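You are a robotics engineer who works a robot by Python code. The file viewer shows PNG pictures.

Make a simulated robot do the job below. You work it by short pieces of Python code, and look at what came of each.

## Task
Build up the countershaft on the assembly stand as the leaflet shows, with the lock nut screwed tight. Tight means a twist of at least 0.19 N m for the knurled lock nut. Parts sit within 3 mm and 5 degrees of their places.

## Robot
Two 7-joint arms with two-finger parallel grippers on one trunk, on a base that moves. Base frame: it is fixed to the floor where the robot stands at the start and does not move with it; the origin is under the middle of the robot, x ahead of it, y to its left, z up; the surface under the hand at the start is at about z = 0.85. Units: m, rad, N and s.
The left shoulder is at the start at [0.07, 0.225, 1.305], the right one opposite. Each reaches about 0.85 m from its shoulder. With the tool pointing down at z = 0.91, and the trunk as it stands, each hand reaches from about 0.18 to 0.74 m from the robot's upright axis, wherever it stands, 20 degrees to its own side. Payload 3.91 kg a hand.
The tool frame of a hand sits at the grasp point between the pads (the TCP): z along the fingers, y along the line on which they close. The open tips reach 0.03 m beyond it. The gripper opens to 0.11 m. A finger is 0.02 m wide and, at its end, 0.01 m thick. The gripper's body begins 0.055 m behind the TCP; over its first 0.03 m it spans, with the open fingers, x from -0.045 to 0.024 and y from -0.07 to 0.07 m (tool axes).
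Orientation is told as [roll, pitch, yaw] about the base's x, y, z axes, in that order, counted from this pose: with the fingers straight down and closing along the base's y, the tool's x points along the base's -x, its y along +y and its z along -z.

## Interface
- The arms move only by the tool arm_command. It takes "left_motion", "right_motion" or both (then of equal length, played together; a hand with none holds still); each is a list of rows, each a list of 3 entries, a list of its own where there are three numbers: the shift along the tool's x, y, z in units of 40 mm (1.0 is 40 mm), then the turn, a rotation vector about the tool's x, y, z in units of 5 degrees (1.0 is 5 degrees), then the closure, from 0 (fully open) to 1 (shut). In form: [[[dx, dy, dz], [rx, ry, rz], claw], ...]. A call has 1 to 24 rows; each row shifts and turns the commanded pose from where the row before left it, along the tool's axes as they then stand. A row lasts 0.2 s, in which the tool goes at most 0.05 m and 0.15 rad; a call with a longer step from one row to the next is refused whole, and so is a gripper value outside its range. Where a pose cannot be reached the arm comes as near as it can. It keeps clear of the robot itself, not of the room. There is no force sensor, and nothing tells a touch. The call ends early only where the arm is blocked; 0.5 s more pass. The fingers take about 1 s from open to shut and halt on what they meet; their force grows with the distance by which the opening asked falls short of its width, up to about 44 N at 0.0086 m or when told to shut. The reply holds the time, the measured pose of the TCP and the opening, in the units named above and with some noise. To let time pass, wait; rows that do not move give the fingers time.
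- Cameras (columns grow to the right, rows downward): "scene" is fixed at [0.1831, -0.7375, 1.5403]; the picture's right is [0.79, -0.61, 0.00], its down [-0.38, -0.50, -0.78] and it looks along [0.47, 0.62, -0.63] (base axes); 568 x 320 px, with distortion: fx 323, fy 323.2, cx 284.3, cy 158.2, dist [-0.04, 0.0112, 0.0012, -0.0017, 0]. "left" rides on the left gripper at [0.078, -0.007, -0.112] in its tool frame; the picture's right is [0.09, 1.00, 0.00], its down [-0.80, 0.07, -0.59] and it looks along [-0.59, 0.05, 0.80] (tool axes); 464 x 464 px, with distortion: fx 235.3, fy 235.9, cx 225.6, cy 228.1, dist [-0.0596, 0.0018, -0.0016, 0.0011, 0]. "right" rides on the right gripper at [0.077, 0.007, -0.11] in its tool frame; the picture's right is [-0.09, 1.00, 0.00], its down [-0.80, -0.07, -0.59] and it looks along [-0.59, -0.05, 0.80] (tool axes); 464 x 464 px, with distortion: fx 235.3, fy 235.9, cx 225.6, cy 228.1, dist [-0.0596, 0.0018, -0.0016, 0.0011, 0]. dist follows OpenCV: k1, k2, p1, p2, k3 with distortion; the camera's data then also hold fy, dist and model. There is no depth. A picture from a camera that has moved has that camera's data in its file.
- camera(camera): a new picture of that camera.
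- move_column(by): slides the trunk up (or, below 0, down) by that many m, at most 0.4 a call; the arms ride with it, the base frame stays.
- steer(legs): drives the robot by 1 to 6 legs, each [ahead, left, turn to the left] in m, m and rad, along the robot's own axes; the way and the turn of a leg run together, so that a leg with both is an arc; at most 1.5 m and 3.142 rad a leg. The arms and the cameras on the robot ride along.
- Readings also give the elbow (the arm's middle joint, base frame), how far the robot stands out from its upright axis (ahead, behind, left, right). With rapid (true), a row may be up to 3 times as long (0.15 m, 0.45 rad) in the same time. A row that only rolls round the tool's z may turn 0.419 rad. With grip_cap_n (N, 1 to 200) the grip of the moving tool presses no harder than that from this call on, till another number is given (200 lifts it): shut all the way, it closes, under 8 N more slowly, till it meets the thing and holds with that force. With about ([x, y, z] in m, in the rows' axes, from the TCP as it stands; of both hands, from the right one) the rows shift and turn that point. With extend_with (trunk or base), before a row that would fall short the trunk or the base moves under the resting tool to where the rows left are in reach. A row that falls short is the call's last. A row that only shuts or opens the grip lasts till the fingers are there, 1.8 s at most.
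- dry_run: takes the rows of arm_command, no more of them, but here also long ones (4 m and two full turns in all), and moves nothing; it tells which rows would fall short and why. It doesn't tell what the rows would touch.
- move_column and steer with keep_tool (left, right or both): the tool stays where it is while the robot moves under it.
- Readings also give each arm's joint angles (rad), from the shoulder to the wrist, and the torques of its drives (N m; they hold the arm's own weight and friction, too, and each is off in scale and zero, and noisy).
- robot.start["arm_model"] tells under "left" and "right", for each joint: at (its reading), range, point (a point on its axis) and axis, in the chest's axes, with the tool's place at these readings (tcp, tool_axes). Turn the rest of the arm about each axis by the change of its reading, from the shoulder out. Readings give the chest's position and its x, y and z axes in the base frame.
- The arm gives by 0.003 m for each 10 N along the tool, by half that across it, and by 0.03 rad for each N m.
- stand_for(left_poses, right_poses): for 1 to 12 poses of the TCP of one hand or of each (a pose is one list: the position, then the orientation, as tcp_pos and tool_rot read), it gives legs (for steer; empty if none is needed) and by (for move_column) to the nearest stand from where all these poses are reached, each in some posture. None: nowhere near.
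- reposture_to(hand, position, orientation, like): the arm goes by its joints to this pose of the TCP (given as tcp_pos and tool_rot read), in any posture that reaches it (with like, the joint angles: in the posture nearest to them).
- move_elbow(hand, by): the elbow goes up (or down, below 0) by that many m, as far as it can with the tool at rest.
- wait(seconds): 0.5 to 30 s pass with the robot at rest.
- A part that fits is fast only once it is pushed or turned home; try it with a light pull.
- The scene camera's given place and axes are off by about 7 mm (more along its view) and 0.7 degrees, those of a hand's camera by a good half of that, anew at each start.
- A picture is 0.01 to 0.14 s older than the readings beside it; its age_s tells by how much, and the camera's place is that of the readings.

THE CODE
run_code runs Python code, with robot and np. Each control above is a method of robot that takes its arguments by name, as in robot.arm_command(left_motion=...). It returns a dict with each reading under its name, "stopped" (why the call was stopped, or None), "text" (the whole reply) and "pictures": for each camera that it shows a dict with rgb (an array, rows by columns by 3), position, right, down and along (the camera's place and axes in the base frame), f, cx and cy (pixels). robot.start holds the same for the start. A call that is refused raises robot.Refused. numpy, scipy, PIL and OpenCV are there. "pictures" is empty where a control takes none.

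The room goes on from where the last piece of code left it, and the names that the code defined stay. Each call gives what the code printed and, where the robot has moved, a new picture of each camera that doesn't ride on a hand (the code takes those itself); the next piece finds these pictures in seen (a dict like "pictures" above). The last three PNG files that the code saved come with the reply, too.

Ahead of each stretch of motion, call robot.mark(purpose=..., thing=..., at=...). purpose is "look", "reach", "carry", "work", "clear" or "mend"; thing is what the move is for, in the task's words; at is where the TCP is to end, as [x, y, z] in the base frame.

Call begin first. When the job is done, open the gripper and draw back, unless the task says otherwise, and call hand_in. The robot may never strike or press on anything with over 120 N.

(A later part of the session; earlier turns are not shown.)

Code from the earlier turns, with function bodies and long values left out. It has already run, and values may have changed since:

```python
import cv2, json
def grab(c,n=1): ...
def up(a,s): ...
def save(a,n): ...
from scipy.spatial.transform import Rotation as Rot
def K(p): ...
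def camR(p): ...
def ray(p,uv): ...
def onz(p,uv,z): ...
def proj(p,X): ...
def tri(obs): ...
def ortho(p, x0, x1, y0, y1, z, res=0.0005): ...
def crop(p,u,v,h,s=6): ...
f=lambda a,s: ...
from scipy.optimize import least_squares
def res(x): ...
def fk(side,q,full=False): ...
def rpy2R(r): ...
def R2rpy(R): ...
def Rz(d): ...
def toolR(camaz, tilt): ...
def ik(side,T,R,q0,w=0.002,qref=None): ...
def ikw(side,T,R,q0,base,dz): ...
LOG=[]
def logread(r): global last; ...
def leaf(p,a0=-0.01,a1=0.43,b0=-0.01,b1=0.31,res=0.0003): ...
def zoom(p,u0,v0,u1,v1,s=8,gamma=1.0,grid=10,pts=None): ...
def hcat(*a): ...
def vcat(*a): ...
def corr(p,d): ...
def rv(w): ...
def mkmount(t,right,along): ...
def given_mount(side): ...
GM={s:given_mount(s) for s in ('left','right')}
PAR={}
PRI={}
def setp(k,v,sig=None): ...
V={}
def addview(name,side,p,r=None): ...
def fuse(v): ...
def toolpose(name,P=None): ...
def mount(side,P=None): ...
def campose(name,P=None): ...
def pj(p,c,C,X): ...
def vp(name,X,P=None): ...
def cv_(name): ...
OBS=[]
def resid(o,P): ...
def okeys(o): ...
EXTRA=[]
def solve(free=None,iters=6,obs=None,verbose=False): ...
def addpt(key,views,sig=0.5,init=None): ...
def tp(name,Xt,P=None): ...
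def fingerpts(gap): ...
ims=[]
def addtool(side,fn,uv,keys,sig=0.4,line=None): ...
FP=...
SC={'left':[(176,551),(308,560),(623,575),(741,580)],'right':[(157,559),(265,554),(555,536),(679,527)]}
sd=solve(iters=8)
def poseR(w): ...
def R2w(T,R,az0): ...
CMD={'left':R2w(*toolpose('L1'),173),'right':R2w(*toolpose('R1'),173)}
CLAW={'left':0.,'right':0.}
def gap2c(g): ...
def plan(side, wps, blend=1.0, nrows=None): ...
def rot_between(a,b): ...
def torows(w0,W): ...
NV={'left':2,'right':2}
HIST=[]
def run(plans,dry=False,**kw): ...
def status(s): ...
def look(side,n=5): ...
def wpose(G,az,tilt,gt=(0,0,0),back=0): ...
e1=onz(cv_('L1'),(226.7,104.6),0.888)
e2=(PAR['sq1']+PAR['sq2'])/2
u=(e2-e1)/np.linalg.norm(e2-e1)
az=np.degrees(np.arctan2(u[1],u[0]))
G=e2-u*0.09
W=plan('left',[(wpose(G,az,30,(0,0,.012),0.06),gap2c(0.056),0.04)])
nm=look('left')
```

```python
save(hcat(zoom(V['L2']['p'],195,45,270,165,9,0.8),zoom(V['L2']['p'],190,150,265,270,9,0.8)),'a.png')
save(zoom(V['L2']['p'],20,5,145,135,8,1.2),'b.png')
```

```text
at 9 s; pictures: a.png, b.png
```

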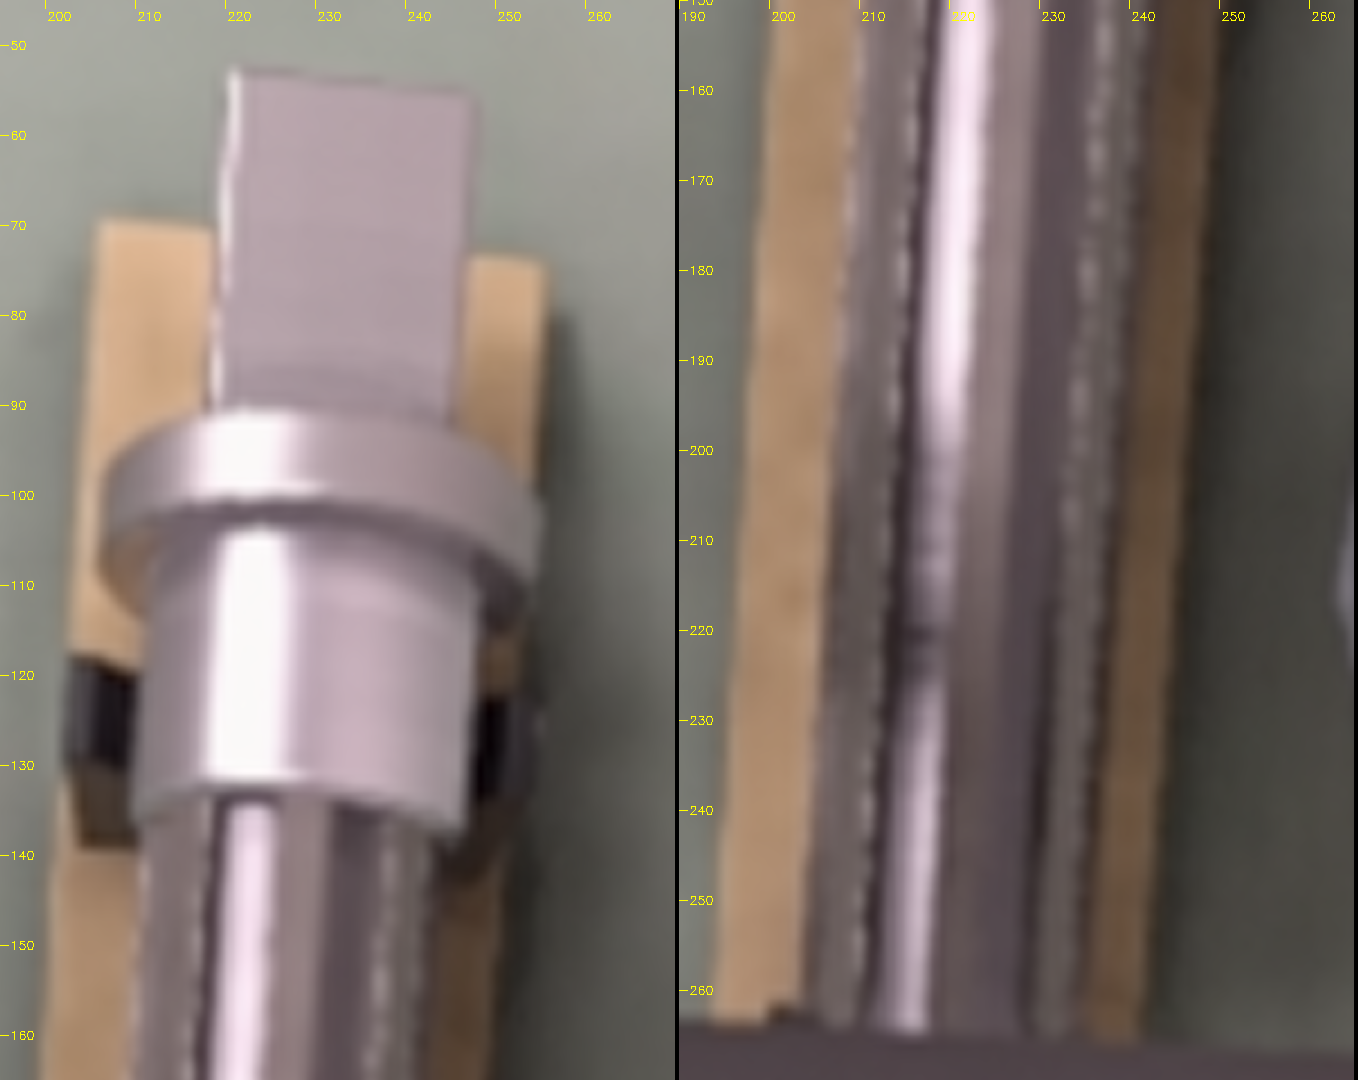

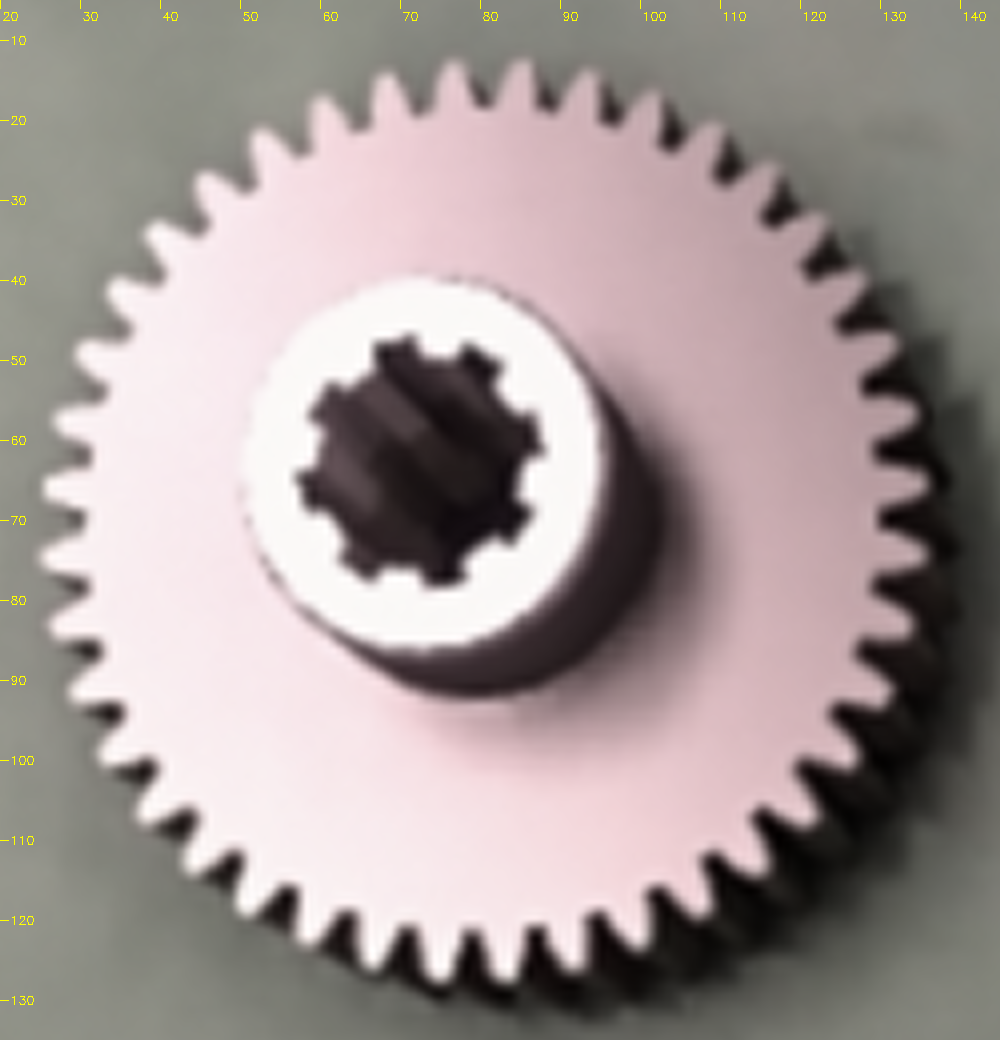

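```python
from scipy.ndimage import map_coordinates, gaussian_filter
# primitives in a local frame (z up): ('cyl',r,z0,z1,rin) ; ('box',h,z0,z1,hin)
def curve(pr,kind,t,cl):
    t=np.asarray(t)
    if pr[0]=='cyl':
        _,r,z0,z1,ri=pr[:5]
        if kind[0]=='c':
            rr=r if kind[1]=='o' else ri; z=z1 if kind[2]=='t' else z0
            return np.c_[rr*np.cos(t),rr*np.sin(t),np.full(len(t),z)]
        a=np.arctan2(cl[1],cl[0])+(1 if kind[1]=='+' else -1)*np.arccos(min(1,r/np.hypot(cl[0],cl[1])))
        return np.c_[np.full(len(t),r*np.cos(a)),np.full(len(t),r*np.sin(a)),z0+(z1-z0)*t]
    _,h,z0,z1,hi=pr[:5]; k=int(kind[-1]); Rk=[[1,0],[0,1],[-1,0],[0,-1]][k]; e=np.array(Rk,float); g=np.array([-e[1],e[0]])
    if kind[0]=='v': return np.c_[np.tile((e+g)*h,(len(t),1)),z0+(z1-z0)*t]
    hh=h if kind[1]=='o' else hi; z=z1 if kind[2]=='t' else z0
    return np.c_[e*hh+np.outer(2*t-1,g)*hh,np.full(len(t),z)]
def kinds(pr):
    if pr[0]=='cyl': return ['cot','cob','s+','s-']+(['cit','cib'] if pr[4]>0 else [])
    return [a+str(k) for k in range(4) for a in ['v','hot','hob']+(['hit'] if pr[4]>0 else [])]
def inside(prs,X,m=0.00025):
    o=np.zeros(X.shape[:-1],bool); rr=np.hypot(X[...,0],X[...,1]); bb=np.abs(X[...,:2]).max(-1)
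    for pr in prs:
        d=rr if pr[0]=='cyl' else bb
        o|=(d<pr[1]-m)&((d>pr[4]+m)|(pr[4]<=0))&(X[...,2]>pr[2]+m*0.2)&(X[...,2]<pr[3]-m*0.2)
    return o
def in_gripper(Xt,gap,m=0.0012):
    x,y,z=Xt[...,0],np.abs(Xt[...,1]),Xt[...,2]
    th=np.where(z>0.007,0.011,0.017)
    return ((np.abs(x)<0.0095+m)&(y>gap/2-m*0.6)&(y<gap/2+th+m)&(z<0.03+m)&(z>-0.06))|((np.abs(x)<0.0245+m)&(y<0.075)&(z<-0.054+m)&(z>-0.11))
OBJ={}
def visible(name,X,occ):
    c,C=campose(name); d=c-X; L=np.linalg.norm(d,axis=1); d/=L[:,None]
    ss=np.r_[np.arange(0.0008,0.02,0.0006),np.arange(0.02,0.2,0.0015)]
    Y=X[:,None]+d[:,None]*np.minimum(ss[None],L[:,None]-0.005)[...,None]; vis=np.ones(len(X),bool)
    for k in occ:
        O,R=OBJ[k]['pose'](PAR,name); vis&=~inside(OBJ[k]['prims'](PAR),(Y-O)@R).any(1)
    if V[name]['side']!='scene':
        T,R=toolpose(name); Y=c-d[:,None]*np.minimum(np.arange(0.03,0.2,0.001)[None],L[:,None])[...,None]
        vis&=~in_gripper((Y-T)@R,V[name]['gap']).any(1)
    uv=vp(name,X); h,w=V[name]['img'].shape[:2]
    return vis&(uv[:,0]>3)&(uv[:,0]<w-4)&(uv[:,1]>3)&(uv[:,1]<h-4)&((X-c)@C[:,2]>0.02)
def objpts(k,specs,P,c,name):
    O,R=OBJ[k]['pose'](P,name); prs=OBJ[k]['prims'](P); cl=(c-O)@R
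    return np.vstack([curve(prs[i],kd,t,cl) for i,kd,t in specs])@R.T+O
def sample(name,k,occ=(),step=2.0,skip=None):
    c,C=campose(name); prs=OBJ[k]['prims'](PAR); out=[]
    for i,pr in enumerate(prs):
        for kd in kinds(pr):
            if len(pr)>5 and not any(kd.startswith(a) for a in pr[5]): continue
            if skip and skip(i,kd): continue
            t0=np.linspace(0,2*np.pi,17) if kd[0]=='c' else np.array([0,1.])
            ln=np.linalg.norm(np.diff(vp(name,objpts(k,[(i,kd,t0)],PAR,c,name)),axis=0),axis=1).sum()
            n=int(min(ln,900)/step)
            if n<2: continue
            t=np.arange(n)/n*2*np.pi if kd[0]=='c' else np.linspace(min(.4,1.5/ln),1-min(.4,1.5/ln),n)
            X=objpts(k,[(i,kd,t)],PAR,c,name); vis=visible(name,X,set(occ)|{k})
            if vis.sum()==0: continue
            t=t[vis]; uv=vp(name,X[vis]); tg=vp(name,objpts(k,[(i,kd,t+1e-3)],PAR,c,name))-uv; tg/=np.linalg.norm(tg,axis=1)[:,None]+1e-12
            out.append((i,kd,t,uv,tg))
    return out
def edges(name,k,w=2.5,occ=(),sig=0.5,skip=None,thr=3.0,sep=2.2,mask=None):
    OBS[:]=[o for o in OBS if not(o['view']==name and o['tag']==k)]
    S=sample(name,k,occ,skip=skip)
    if not S: return 0
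    img=V[name]['img']; specs=[];UV=[];Nn=[]; ss=np.arange(-w-.5,w+.51,.25)
    for j,(i,kd,t,uv,tg) in enumerate(S):
        n=np.c_[-tg[:,1],tg[:,0]]
        Q=uv[:,None,None]+n[:,None,None]*ss[None,:,None,None]+tg[:,None,None]*np.array([-1,0,1.])[None,None,:,None]
        pr=cv2.remap(img,Q[...,0].reshape(len(t),-1).astype(np.float32),Q[...,1].reshape(len(t),-1).astype(np.float32),cv2.INTER_CUBIC).reshape(len(t),len(ss),3,3).mean(2)
        g=np.linalg.norm(pr[:,4:]-pr[:,:-4],axis=2)/np.sqrt(3); s2=ss[2:-2]
        pk=np.zeros_like(g,bool); pk[:,1:-1]=(g[:,1:-1]>=g[:,:-2])&(g[:,1:-1]>g[:,2:])
        sc=np.where(pk,np.sqrt(g)*np.exp(-.5*(s2/(0.6*w))**2),0); b=np.clip(sc.argmax(1),1,len(s2)-2); ar=np.arange(len(t))
        y0,y1,y2=g[ar,b-1],g[ar,b],g[ar,b+1]; d=s2[b]+0.25*np.clip(0.5*(y0-y2)/(y0-2*y1+y2-1e-9),-.5,.5)
        ok=(sc.max(1)>0)&(y1>thr)
        oth=[s[3] for jj,s in enumerate(S) if jj!=j]
        if oth: ok&=np.linalg.norm(uv[:,None]-np.vstack(oth)[None],axis=2).min(1)>sep
        if mask is not None: ok&=mask(uv)
        if ok.any(): specs.append((i,kd,t[ok]));UV.append(uv[ok]+n[ok]*d[ok,None]);Nn.append(n[ok])
    if not specs: return 0
    OBS.append(dict(view=name,fn=lambda P,c,vw,specs=specs,k=k:objpts(k,specs,P,c,vw),uv=np.vstack(UV),n=np.vstack(Nn),sig=sig,keys=list(OBJ[k]['keys']),tag=k,specs=specs))
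    return len(OBS[-1]['uv'])
def overlay(name,ks,s=None,gamma=0.8,pad=8,size=700,box=None):
    pts=[x[3] for k in ks for x in sample(name,k,ks,step=3)]
    pts=np.vstack(pts) if pts else np.array([[232,232.]])
    u0,v0=np.floor(pts.min(0)-pad);u1,v1=np.ceil(pts.max(0)+pad)
    if box: u0,v0,u1,v1=box
    s=s or max(2,int(size/max(u1-u0,v1-v0))); return zoom(V[name]['p'],u0,v0,u1,v1,s,gamma,grid=10 if s>4 else 20,pts=pts)
def report(tags=None,views=None):
    for o in OBS:
        if o['n'] is not None and (tags is None or o['tag'] in tags) and (views is None or o['view'] in views):
            r=resid(o,PAR)*o['sig']; print(' ',o['view'],o['tag'],len(r),'mad %.2f'%np.median(abs(r)),'out %.2f'%np.mean(abs(r)>1),end=';')
    print()
# shaft: dims = half square, z collar bottom, z collar top, r collar, z seat top, r seat, z spline top, r spline, z seat2 top, r seat2, z top, r thread
setp('sh',[.0105,.028,.035,.0195,.060,.015,.166,.0125,.192,.010,.206,.009],.003)
def shprims(P):
    d=P['sh']; return [('box',d[0],0,d[1],0),('cyl',d[3],d[1],d[2],0),('cyl',d[5],d[2],d[4],0),('cyl',d[7],d[4],d[6],0,['s']),('cyl',d[9],d[6],d[8],0),('cyl',d[11],d[8],d[10],0)]
RV=np.array([[0,0,1.],np.cross(-u,[0,0,1.]),-u]).T
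setp('shV',np.r_[e2,0,0,0])
OBJ['shV']=dict(pose=lambda P,v:(P['shV'][:3],rv(P['shV'][3:])@RV),prims=shprims,keys=['shV','sh'])
# stand: x,y,yaw, table z | plate half, plate top, block half, block top, hole half
setp('tz',[0.848]); setp('st',[.6246,.0135,-0.125]); setp('std',[.060,.8585,.030,.888,.0112],.003)
setp('pl',[.0595,.074],.003)
OBJ['stand']=dict(pose=lambda P,v:(np.r_[P['st'][:2],0],rv([0,0,P['st'][2]])),prims=lambda P:[('box',P['std'][2],P['std'][1],P['std'][3],P['std'][4])],keys=['st','std'])
for nm,uv in [('w2',(206,69))]: addpt(nm,{'L2':uv})
addpt('sq1',{'L2':(220.5,52.5)});addpt('sq2',{'L2':(247.8,55.6)});addpt('p_big',{'L2':(72.8,62.8)},0.3)
solve(iters=6)
PAR['shV'][:3]=(PAR['sq1']+PAR['sq2'])/2-[0,0,.0105]
save(hcat(overlay('L2',['shV'],size=1000),vcat(overlay('L1',['shV'],size=900),overlay('L0',['shV'],size=900),overlay('R1',['stand'],size=400))),'a.png')
print(PAR['m_left'],PAR['v_L2'],PAR['shV'])
```

```text
[ 0.0001 -0.0006  0.0004 -0.0074  0.01    0.0016] [ 0.0004  0.0001 -0.0001 -0.0001 -0.0003 -0.0002] [0.7767 0.4241 0.8889 0.     0.     0.    ]
at 9 s; pictures: a.png
```

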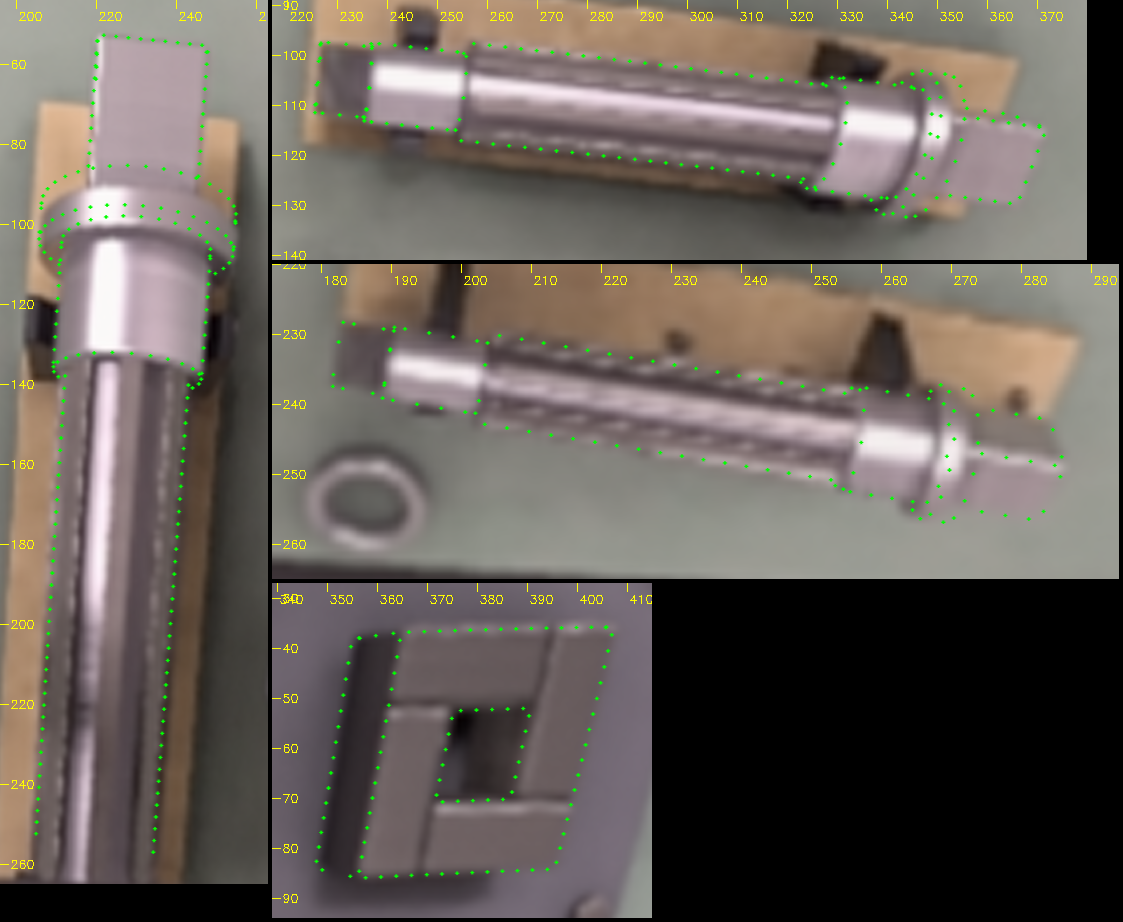

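```python
PAR['sh'][1]=.0318;PAR['sh'][2]=.0395; PRI['sh']=(PAR['sh'].copy(),np.ones(12)*.003)
setp('big',[.6415,.4435]); setp('bigd',[.019,.8605,.8715],.004)
OBJ['bighub']=dict(pose=lambda P,v:(np.r_[P['big'],0],np.eye(3)),prims=lambda P:[('cyl',P['bigd'][0],P['bigd'][1],P['bigd'][2],0)],keys=['big','bigd'])
PAR['big'][:]=PAR['p_big'][:2];PAR['bigd'][2]=PAR['p_big'][2];PAR['bigd'][1]=PAR['p_big'][2]-.008
print(PAR['p_big'])
OBS[:]=[o for o in OBS if o['tag'] not in('pt_p_big',) or o['view']=='S1']
for w in (3,2,1.5):
    for nm in ('L0','L1','L2'): edges(nm,'shV',w,sig=0.7,sep=1.5); edges(nm,'bighub',w+1,sig=0.6,sep=1.5)
    for nm in ('L0','L1','R0','R1'): edges(nm,'stand',w,sig=0.7,sep=1.5)
    sd=solve(iters=3)
report()
for k in ['m_left','m_right','shV','sh','st','std','big','bigd','v_L2']: print(k,PAR[k],sd[k])
print(OBJ['shV']['pose'](PAR,0))
save(hcat(overlay('L2',['shV'],size=1000),vcat(overlay('L1',['shV'],size=900),hcat(overlay('L2',['bighub'],size=400),overlay('L0',['bighub'],size=300)),hcat(overlay('R1',['stand'],size=400),overlay('L0',['stand'],size=400)))),'a.png')
```

```text
[0.6395 0.4408 0.8726]
  L0 shV 126 mad 0.33 out 0.03;  L0 bighub 32 mad 0.54 out 0.16;  L1 shV 179 mad 0.24 out 0.04;  L1 bighub 37 mad 0.39 out 0.32;  L2 shV 273 mad 0.25 out 0.01;  L2 bighub 86 mad 0.32 out 0.12;  L0 stand 143 mad 0.13 out 0.00;  L1 stand 65 mad 0.11 out 0.00;  R0 stand 51 mad 0.30 out 0.00;  R1 stand 149 mad 0.12 out 0.03;
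m_left [-0.0002 -0.0004  0.0003 -0.0066  0.0121  0.0018] [0.0005 0.0002 0.0007 0.0013 0.0018 0.0015]
m_right [ 0.0023  0.0068 -0.0089 -0.0078  0.0006 -0.0022] [0.0005 0.0003 0.0008 0.0017 0.0022 0.0017]
shV [ 0.7775  0.425   0.8863 -0.0142 -0.041  -0.0063] [0.0006 0.0008 0.0012 0.0048 0.0122 0.0018]
sh [0.0103 0.0319 0.0391 0.0196 0.0609 0.0149 0.1674 0.0126 0.192  0.0099 0.2068 0.0087] [0.0001 0.0003 0.0003 0.0001 0.0004 0.0001 0.0006 0.0001 0.003  0.0002 0.0007 0.0003]
st [ 0.6231  0.0134 -0.1338] [0.0006 0.0005 0.0039]
std [0.06   0.8613 0.0303 0.8895 0.0127] [0.003  0.0011 0.0001 0.001  0.0001]
big [0.6387 0.4411] [0.0006 0.0007]
bigd [0.0201 0.8645 0.8715] [0.0001 0.0011 0.001 ]
v_L2 [ 0.0009 -0.0004 -0.0001  0.0001  0.      0.0008] [0.0005 0.0005 0.0005 0.0012 0.0012 0.001 ]
(array([0.7775, 0.425 , 0.8863]), array([[-0.0409, -0.9903, -0.1328],
       [ 0.0143,  0.1323, -0.9911],
       [ 0.9991, -0.0425,  0.0088]]))
at 9 s; pictures: a.png
```

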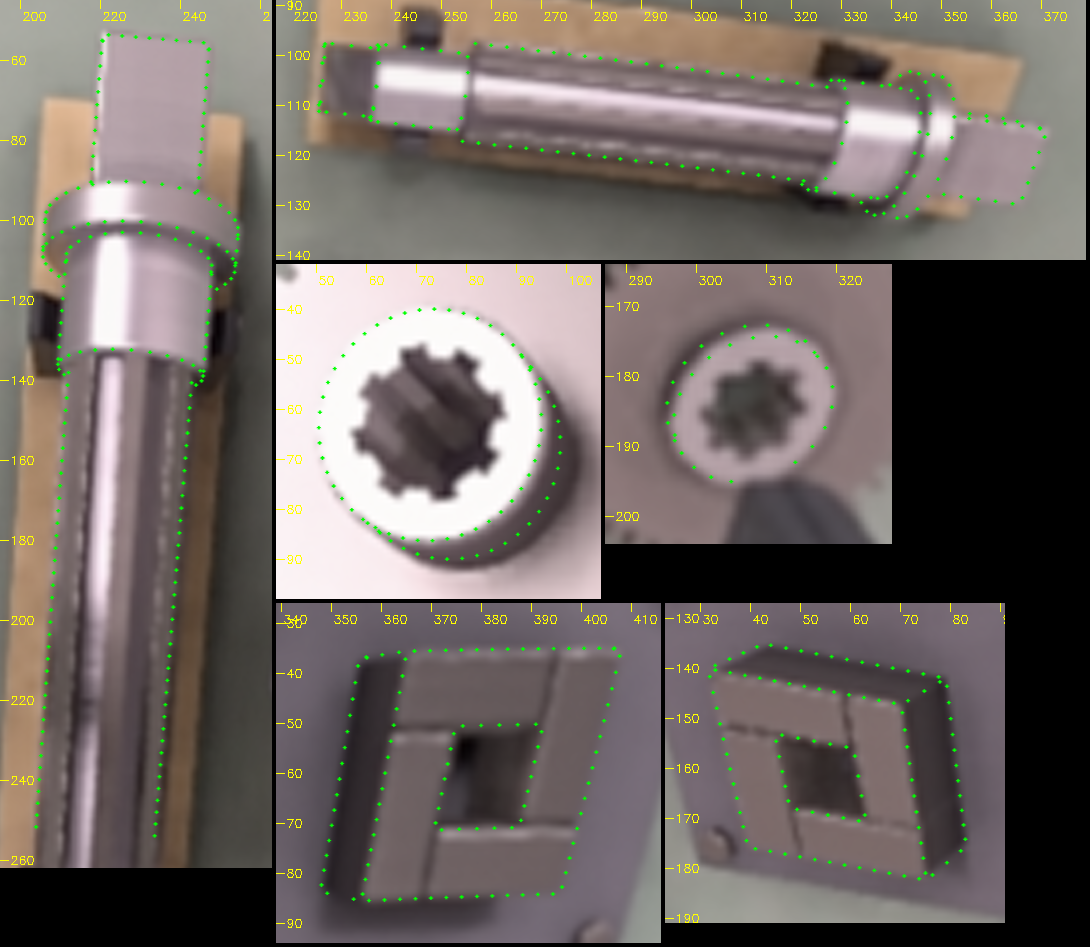

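```python
PAR['bigd'][1]=PAR['bigd'][2]-.0105
for w in (2,1.5):
    for nm in ('L0','L1','L2'): edges(nm,'bighub',w,sig=0.6,sep=1.8)
    sd=solve(iters=3)
O,Rs=OBJ['shV']['pose'](PAR,0); print(O,Rs[:,2],PAR['bigd'])
def offs(side,name):
    T,R=toolpose(name); return CMD[side][:3]-T
G=O+Rs[:,2]*0.09; az=np.degrees(np.arctan2(-Rs[1,2],-Rs[0,2])); print(G,az,offs('left','L2'),Rot.from_matrix(toolpose('L2')[1]@poseR(CMD['left']).T).as_rotvec())
w=wpose(G,az,30,(0,0,.012)); w[:3]+=offs('left','L2')
robot.mark(purpose='reach',thing='shaft',at=list(w[:3]))
r=run({'left':plan('left',[(w,gap2c(0.046),0.02)])})
def grip(side,c=1.0,**kw):
    return run({side:np.array([np.r_[CMD[side],c]])},**kw)
n3=look('left')
r=grip('left')
n4=look('left')
save(hcat(overlay(n3,['shV'],box=(130,0,330,280),s=4),overlay(n4,['shV'],box=(130,0,330,280),s=4)),'a.png')
```

```text
[0.7772 0.4245 0.8872] [-0.1327 -0.9911  0.0089] [0.0201 0.8598 0.8716]
[0.7653 0.3353 0.888 ] 82.37687458726363 [0.0012 0.0012 0.0015] [-0.0037  0.0031  0.0009]
left t 10.2 cmd [ 0.7657  0.3306  0.8999 82.3769 30.      0.    ] err mm [-2.6 -1.5  1.7] [-4.4 -1.8  0.2] rot mrad [-4.  0. -2.] [-5. -2.  0.] gap 0.0457 
   q [1.63, 0.62, -2.3, 1.332, -1.248, -0.188, 0.749] tau [17.15, -1.17, 7.49, -3.18, -0.95, -0.17, 0.24] elb [0.5679, 0.3439, 1.3089] chest z 1.3044
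left t 11.3 cmd [ 0.7657  0.3306  0.8999 82.3769 30.      0.    ] err mm [-1.6 -1.   1. ] [-1.5 -1.5 -0.5] rot mrad [-5. -1. -1.] [-7. -1. -1.] gap 0.0275 
   q [1.63, 0.618, -2.3, 1.325, -1.246, -0.185, 0.744] tau [15.76, -1.3, 7.44, -1.87, -1.56, 0.35, 0.27] elb [0.5679, 0.3439, 1.3089] chest z 1.3058
at 11 s; pictures: scene, a.png
```

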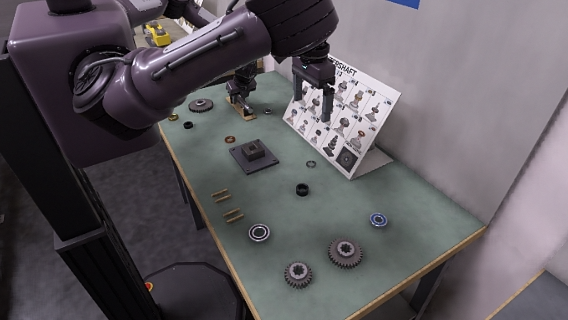

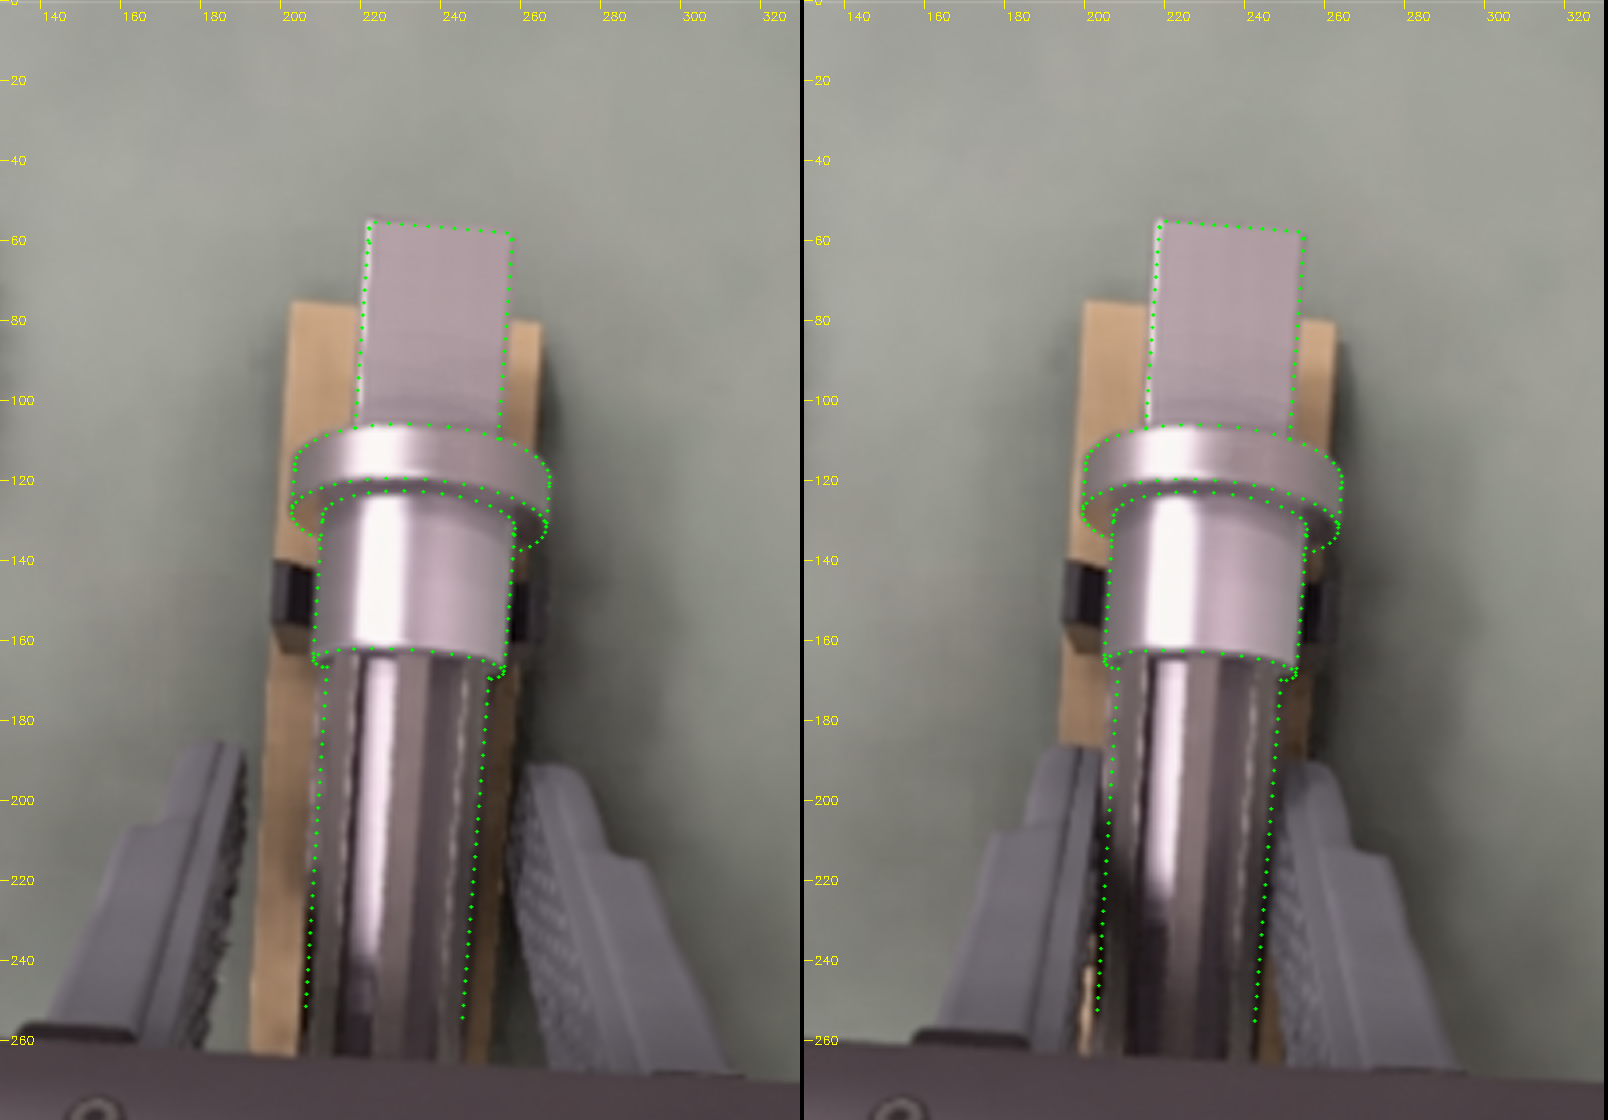

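```python
for w in (2.5,1.5):
    for nm in (n3,n4): edges(nm,'shV',w,sig=0.7,sep=1.5,skip=lambda i,kd:i==3)
    for nm in ('L0','L1','L2'): edges(nm,'shV',1.5,sig=0.7,sep=1.5,skip=lambda i,kd:i==3)
    sd=solve(iters=3)
for k in ['m_left','shV','sh','v_'+n4]: print(k,PAR[k],sd[k])
O,Rs=OBJ['shV']['pose'](PAR,0); T,R=toolpose(n4); Oh=R.T@(O-T); Rh=R.T@Rs
print(Oh,Rh,Oh+Rh[:,2]*0.09)
PAR['sh'][7]=.0137
setp('shH',np.r_[Oh,0,0,0],[.002,.002,.002,.02,.02,.02])
def inhand(key,R0):
    def pose(P,v):
        T,R=toolpose(v,P); return T+R@P[key][:3],R@rv(P[key][3:])@R0
    return pose
OBJ['shH']=dict(pose=inhand('shH',Rh),prims=shprims,keys=['shH','sh'])
saz=90+np.degrees(PAR['st'][2]); S=np.r_[PAR['st'][:2],PAR['std'][3]]
tl=-np.degrees(np.arccos(-Rh[2,2])); print(saz,tl)
wt=wpose(S+[0,0,.014],saz,tl,Oh)
w1=CMD['left'].copy(); w1[2]+=0.055
w2=wt.copy(); w2[:3]+=[0.02,0.05,0.035]; w2[4]+=12
W=plan('left',[(w1,1,0.025),(w2,1,0.035),(wt,1,0.025)],blend=1.2)
print(len(W),run({'left':W},dry=True))
print(np.array([(x[:3]+poseR(x)@Oh) for x in W]))
```

```text
m_left [ 0.     -0.0007  0.0002 -0.0081  0.0112  0.0012] [0.0005 0.0002 0.0007 0.0012 0.0017 0.0015]
shV [ 0.777   0.4248  0.8874  0.0015 -0.0378 -0.0016] [0.0004 0.0006 0.001  0.0038 0.0072 0.002 ]
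sh [0.0102 0.0318 0.0388 0.0199 0.0601 0.015  0.1667 0.0125 0.1919 0.0101 0.2063 0.0088] [0.0001 0.0002 0.0002 0.0001 0.0003 0.0001 0.0006 0.003  0.003  0.0002 0.0006 0.0003]
v_L4 [ 0.0002 -0.      0.0004 -0.0001  0.0001 -0.0004] [0.0003 0.0003 0.0004 0.0012 0.0013 0.0012]
[ 0.0775 -0.0003  0.0593] [[ 0.489  -0.0228 -0.872 ]
 [-0.0355 -0.9994  0.0062]
 [-0.8716  0.0279 -0.4895]] [-0.001   0.0002  0.0153]
82.29096670770423 -60.69334480658065
16 every row is in reach
[[0.7782 0.4266 0.8991]
 [0.7778 0.4257 0.9227]
 [0.7706 0.4096 0.9369]
 [0.759  0.3825 0.9344]
 [0.7471 0.3539 0.9304]
 [0.7351 0.3239 0.927 ]
 [0.7229 0.2926 0.9246]
 [0.7105 0.2601 0.9232]
 [0.698  0.2265 0.9231]
 [0.6853 0.1921 0.9242]
 [0.6726 0.157  0.9269]
 [0.6598 0.1213 0.9308]
 [0.6467 0.084  0.9304]
 [0.6361 0.0522 0.9212]
 [0.6277 0.0263 0.9088]
 [0.6235 0.0133 0.9028]]
at 11 s; pictures: scene
```

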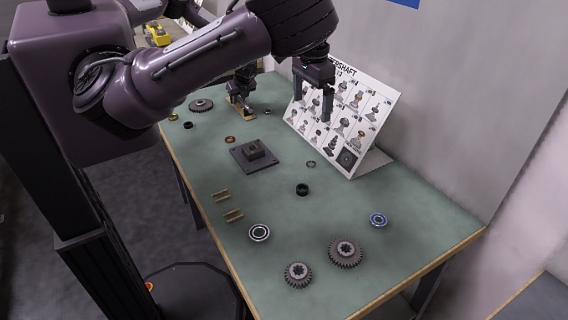

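```python
robot.mark(purpose='carry',thing='shaft',at=list(wt[:3]-[0,0,0.042]))
r=run({'left':W})
n5=look('left'); r2=look('right')
save(hcat(up(V[n5]['img'],2),up(V[r2]['img'][:232,232:],3)),'a.png')
save(hcat(overlay(n5,['shH','stand'],size=1000),overlay(r2,['stand'],size=600)),'b.png')
```

```text
left t 15.0 cmd [  0.6257   0.0269   0.9994  82.291  -60.6933   0.    ] err mm [ 0.4  0.2 -1.8] [-0.5  1.5 -0.4] rot mrad [ 3. -1.  3.] [1. 1. 4.] gap 0.0275 
   q [1.368, 1.101, -1.892, 1.939, -0.358, 0.487, 0.878] tau [15.42, 0.07, 16.68, 2.7, 3.83, 1.49, 0.35] elb [0.4751, 0.4579, 1.271] chest z 1.3065
at 15 s; pictures: scene, a.png, b.png
```

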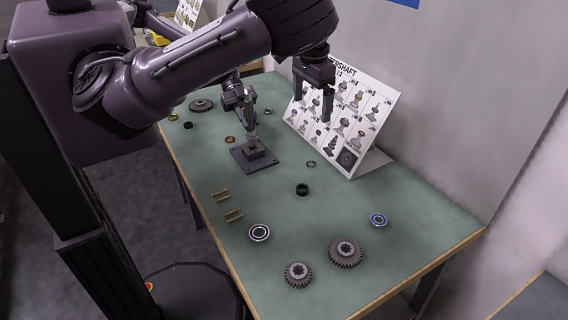

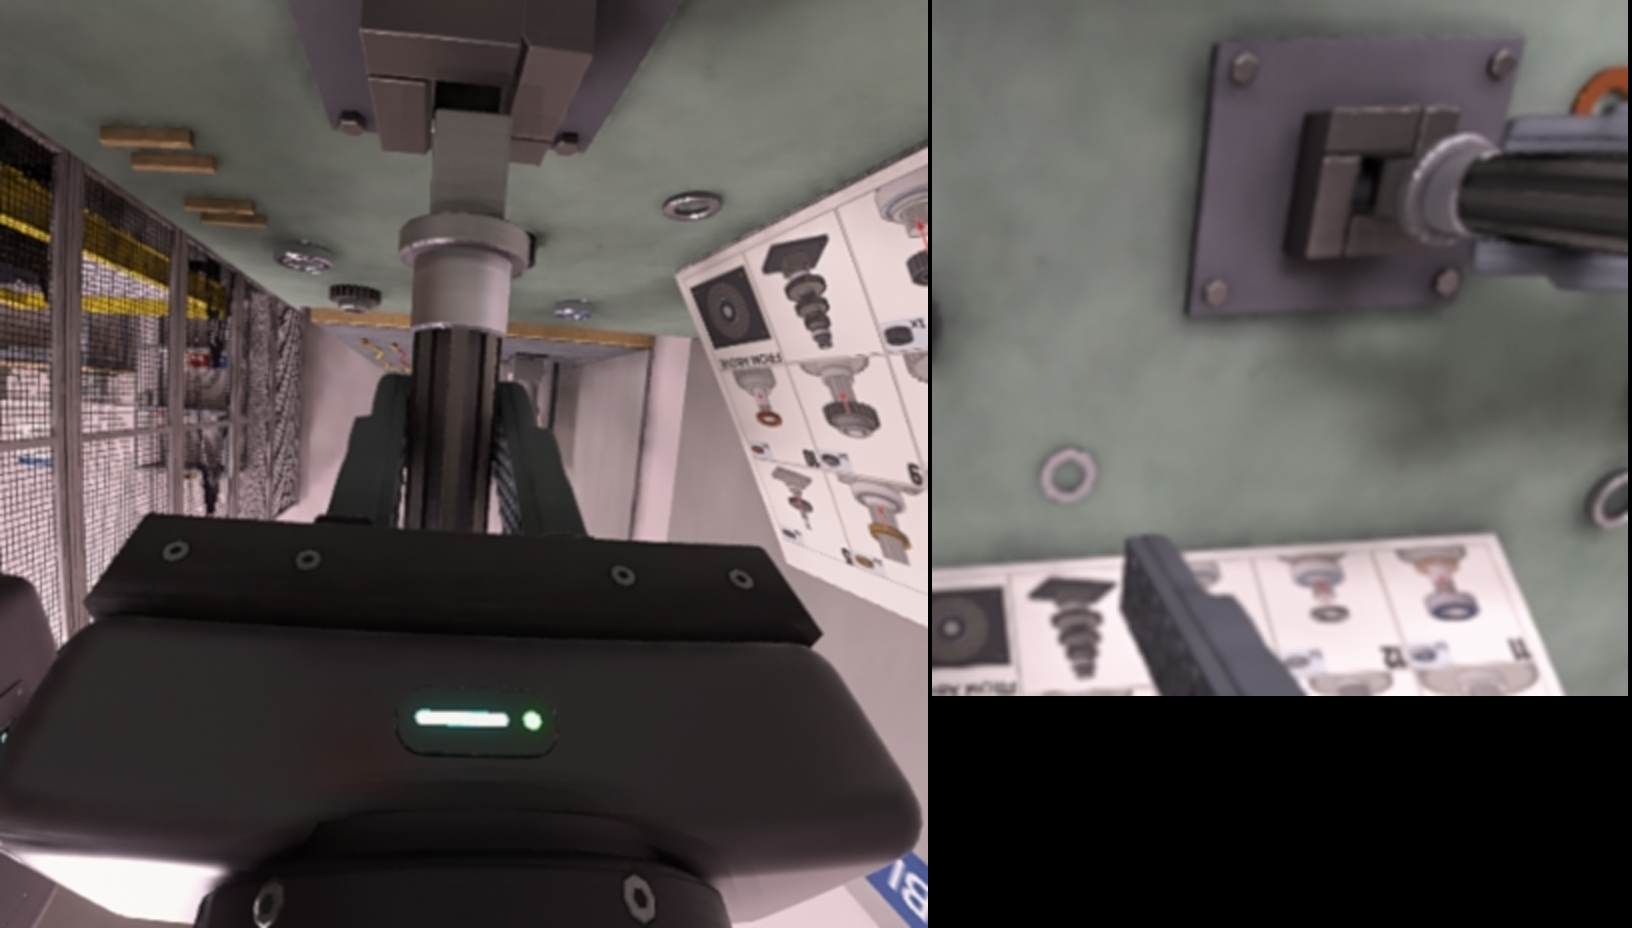

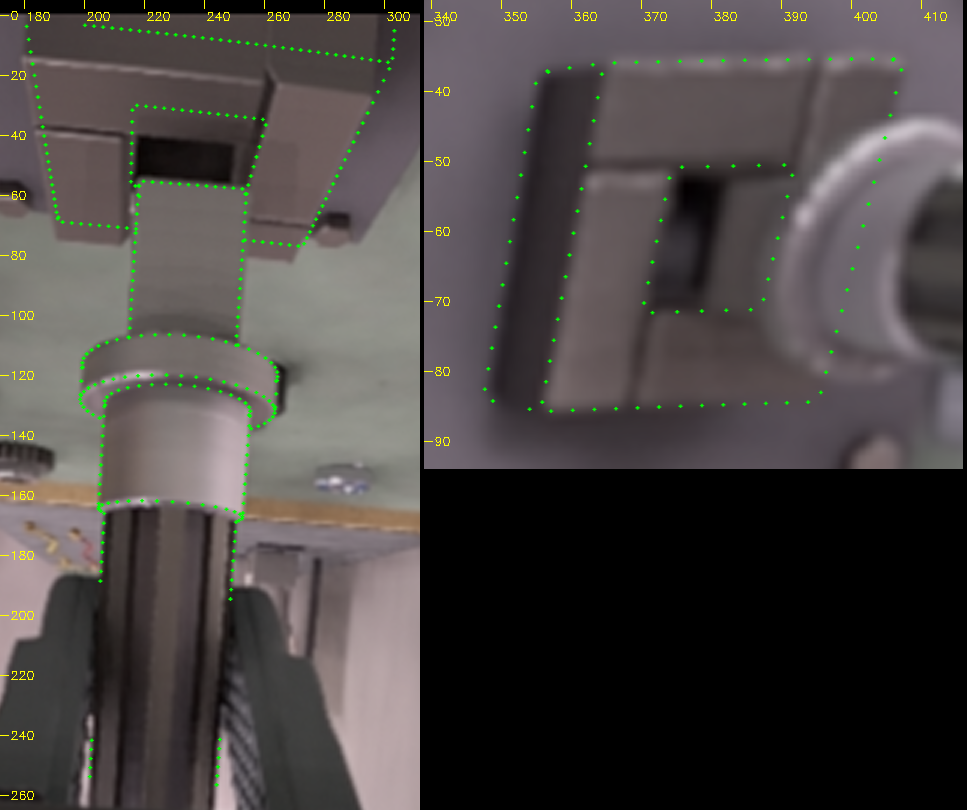

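```python
pts=vp(n5,np.array([PAR[k] for k in ['pA','pD','bA','bB','bC','bD','lbr','p_wash','p_blue']]))
print(pts)
save(zoom(V[n5]['p'],140,0,400,170,6,0.7,pts=pts),'a.png')
save(hcat(overlay(r2,['stand'],box=(340,10,464,110),s=8,gamma=0.6)),'b.png')
S2=grab('scene',10);addview('S2','scene',S2)
O,Rs=OBJ['shH']['pose'](PAR,n5); print(O,Rs)
setp('shW',np.r_[O,0,0,0]); RW=Rs.copy()
OBJ['shW']=dict(pose=lambda P,v:(P['shW'][:3],rv(P['shW'][3:])@RW),prims=shprims,keys=['shW','sh'])
save(hcat(overlay(r2,['stand','shW'],box=(340,10,464,110),s=8,gamma=0.6),overlay('S2',['stand','shW'],box=(215,65,290,175),s=8,gamma=0.6)),'b.png')
```

```text
[[166.5889  57.297 ]
 [294.5832  71.2844]
 [191.7087  67.4873]
 [180.1342  -2.0417]
 [300.7652  14.0348]
 [272.5773  75.3461]
 [339.6155 135.0824]
 [348.3421  99.6628]
 [287.557  155.2947]]
[0.6237 0.0143 0.9015] [[ 0.0956 -0.9954  0.0058]
 [ 0.9954  0.0956 -0.0028]
 [ 0.0022  0.0061  1.    ]]
at 15 s; pictures: a.png, b.png
```

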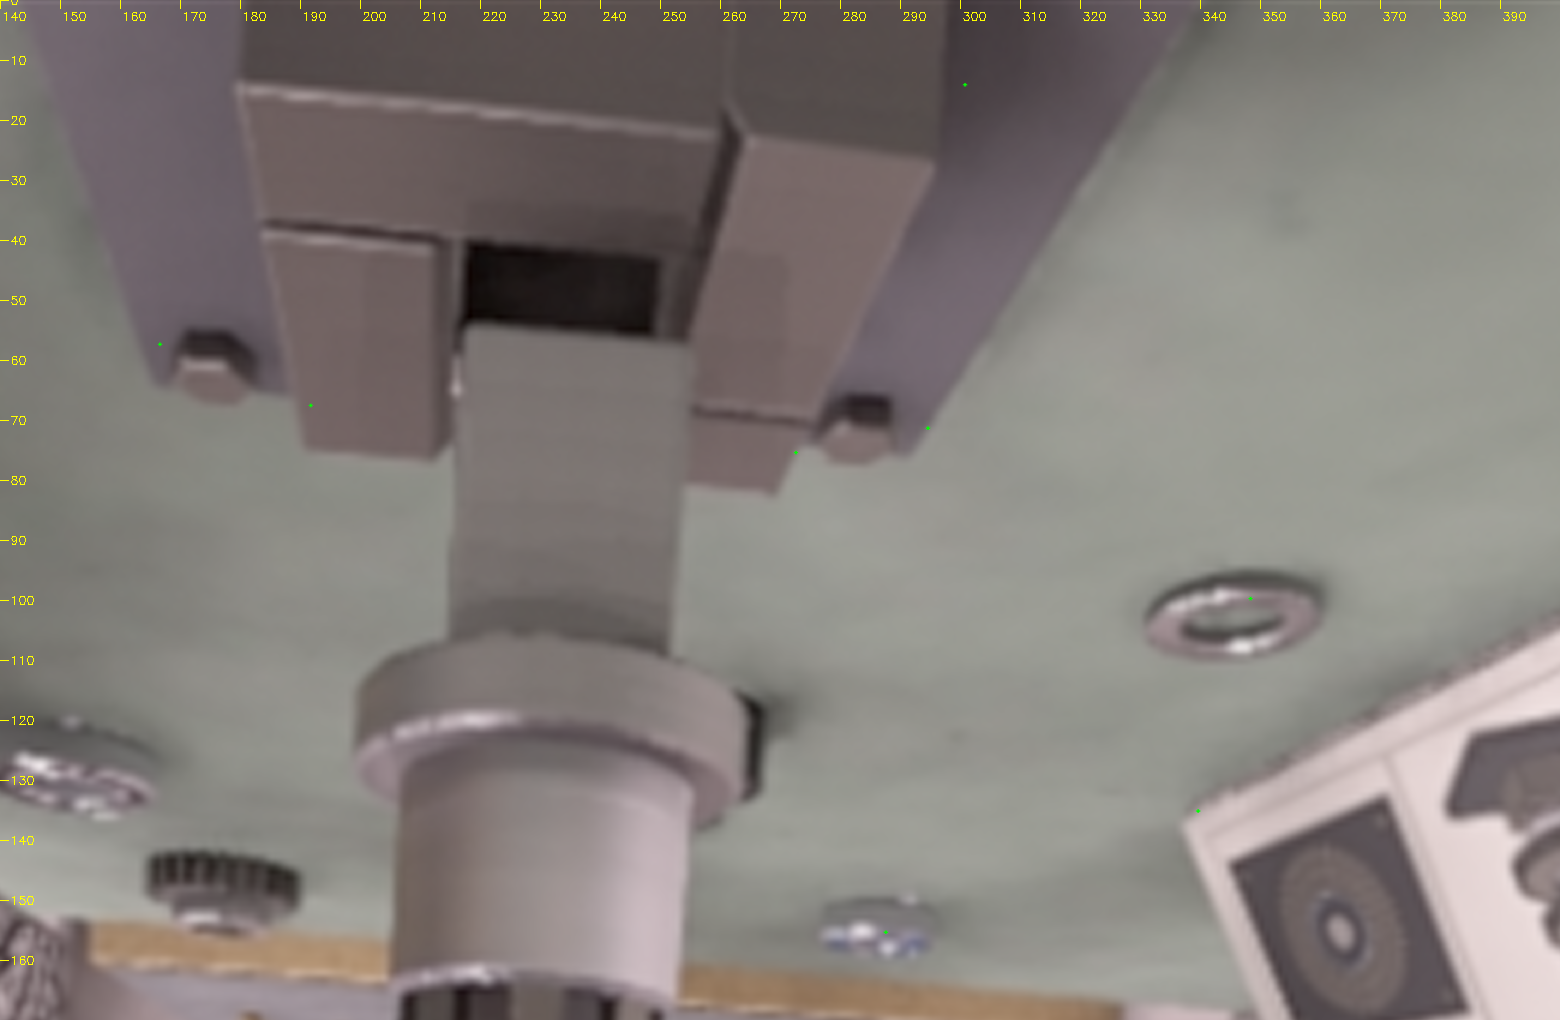

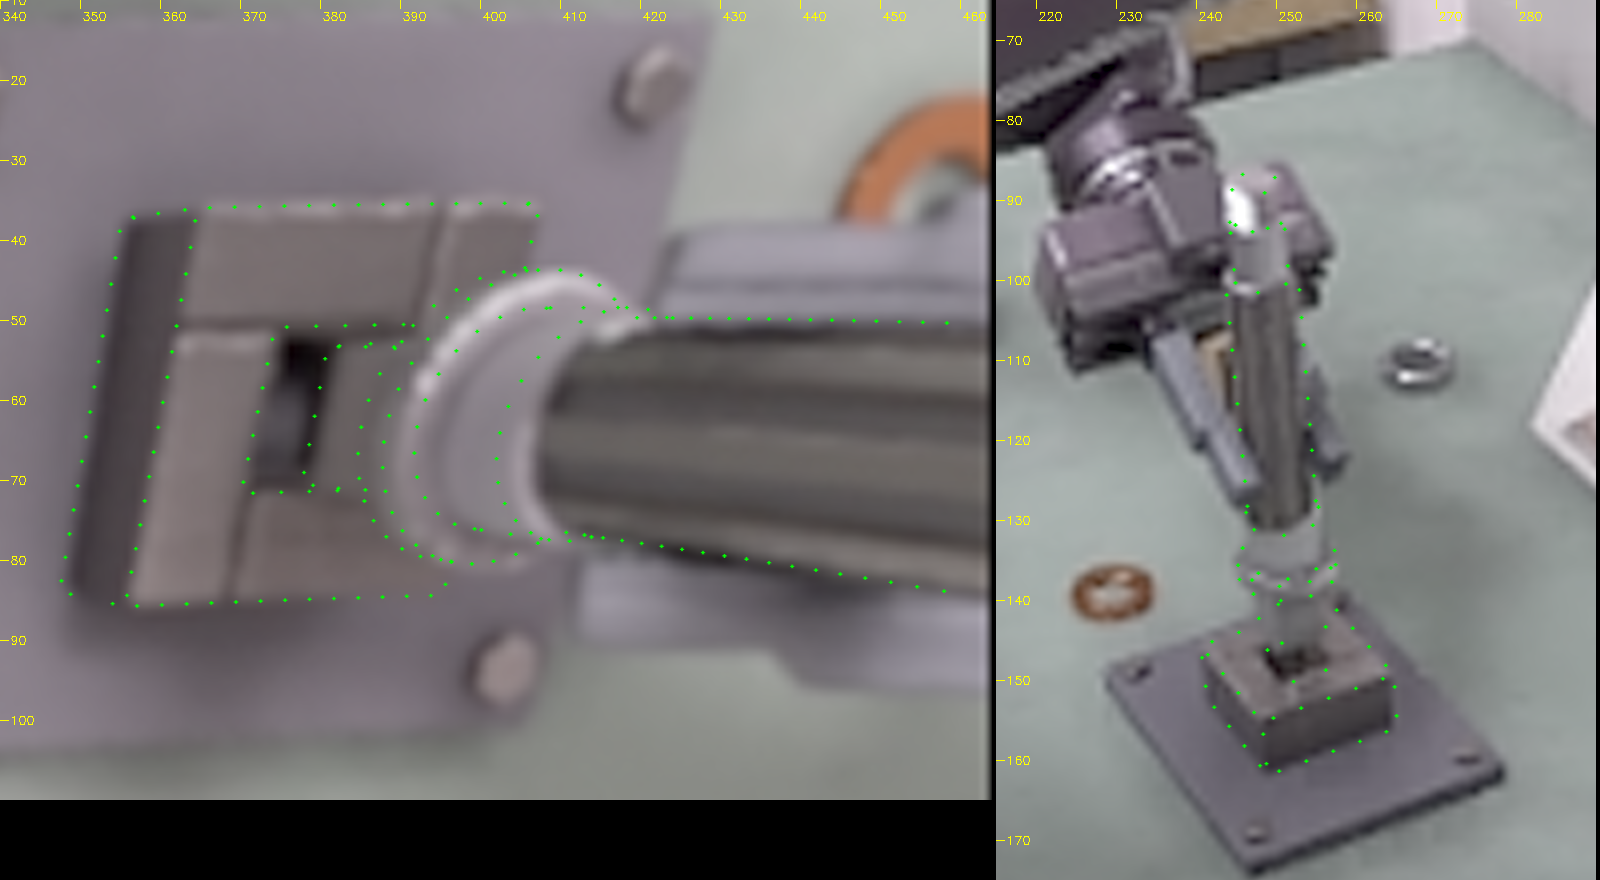

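```python
PRI['v_'+n5]=(np.zeros(6),np.array([.004]*3+[.008]*3))
for k,uv in dict(pA=(165.3,64.5),pD=(291.7,76.2),bA=(190.5,75.2),bB=(179.2,14.6),bC=(296,26.5),bD=(269.5,82.5),lbr=(337,136.7),p_wash=(345.7,103.5),p_blue=(286.5,156.7)).items(): addpt(k,{n5:uv},0.5)
sd=solve(iters=6)
for w in (2.5,1.5):
    edges(n5,'stand',w,occ=['shH'],sig=0.6); edges(n5,'shH',w,sig=0.6,skip=lambda i,kd:i==3)
    sd=solve(iters=3)
for k in ['m_left','m_right','st','std','shH','v_'+n5,'v_L0','v_L1','v_L2','v_L4','fing']: print(k,PAR[k],sd[k])
O,Rs=OBJ['shH']['pose'](PAR,n5); print(O,Rs)
print([(o['tag'],o['view'],np.round(resid(o,PAR)*o['sig'],1)) for o in OBS if o['n'] is None and abs(resid(o,PAR)*o['sig']).max()>0.8])
setp('shW',np.r_[O,0,0,0]); RW=Rs.copy()
save(hcat(overlay(r2,['stand','shW'],box=(340,10,464,110),s=7,gamma=0.6),overlay(n5,['stand','shH'],box=(170,0,310,170),s=5,gamma=0.6)),'b.png')
```

```text
m_left [ 0.0003 -0.0006 -0.     -0.0077  0.0103  0.0011] [0.0004 0.0002 0.0007 0.0012 0.0016 0.0014]
m_right [ 0.0028  0.007  -0.0092 -0.0064 -0.0014 -0.0024] [0.0005 0.0003 0.0007 0.0016 0.0021 0.0016]
st [ 0.6234  0.0131 -0.1315] [0.0005 0.0005 0.003 ]
std [0.06   0.8608 0.0302 0.8892 0.0132] [0.003  0.001  0.0001 0.0009 0.0001]
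shH [ 0.0782  0.0001  0.0584 -0.013   0.0188  0.0052] [0.0003 0.0002 0.0009 0.0105 0.0043 0.004 ]
v_L5 [ 0.0006  0.0057 -0.0023 -0.0136 -0.0104 -0.0034] [0.0006 0.0009 0.0008 0.0024 0.0026 0.0026]
v_L0 [-0.      0.0003  0.0007 -0.0005  0.0001 -0.0006] [0.0005 0.0005 0.0004 0.0011 0.0012 0.001 ]
v_L1 [-0.0009  0.0002 -0.0007  0.0002  0.0007  0.0007] [0.0004 0.0004 0.0004 0.0011 0.0011 0.0009]
v_L2 [ 0.0004 -0.0003 -0.     -0.     -0.0004 -0.0002] [0.0003 0.0003 0.0004 0.0012 0.0012 0.0011]
v_L4 [ 0.0002 -0.0001  0.0003 -0.      0.0001 -0.0004] [0.0003 0.0003 0.0004 0.0012 0.0013 0.0012]
fing [0.0094 0.0301 0.0001] [0.0001 0.0004 0.0002]
[0.6258 0.0197 0.8992] [[ 0.0899 -0.9958 -0.0178]
 [ 0.9959  0.0901 -0.0064]
 [ 0.0079 -0.0171  0.9998]]
[('pt_bC', 'L0', array([0.1, 0.9])), ('pt_p_wash', 'R0', array([0.2, 0.9])), ('pt_p_wash', 'L0', array([-1. ,  0.8])), ('pt_sq2', 'L1', array([-0.9,  0.2]))]
at 15 s; pictures: b.png
```

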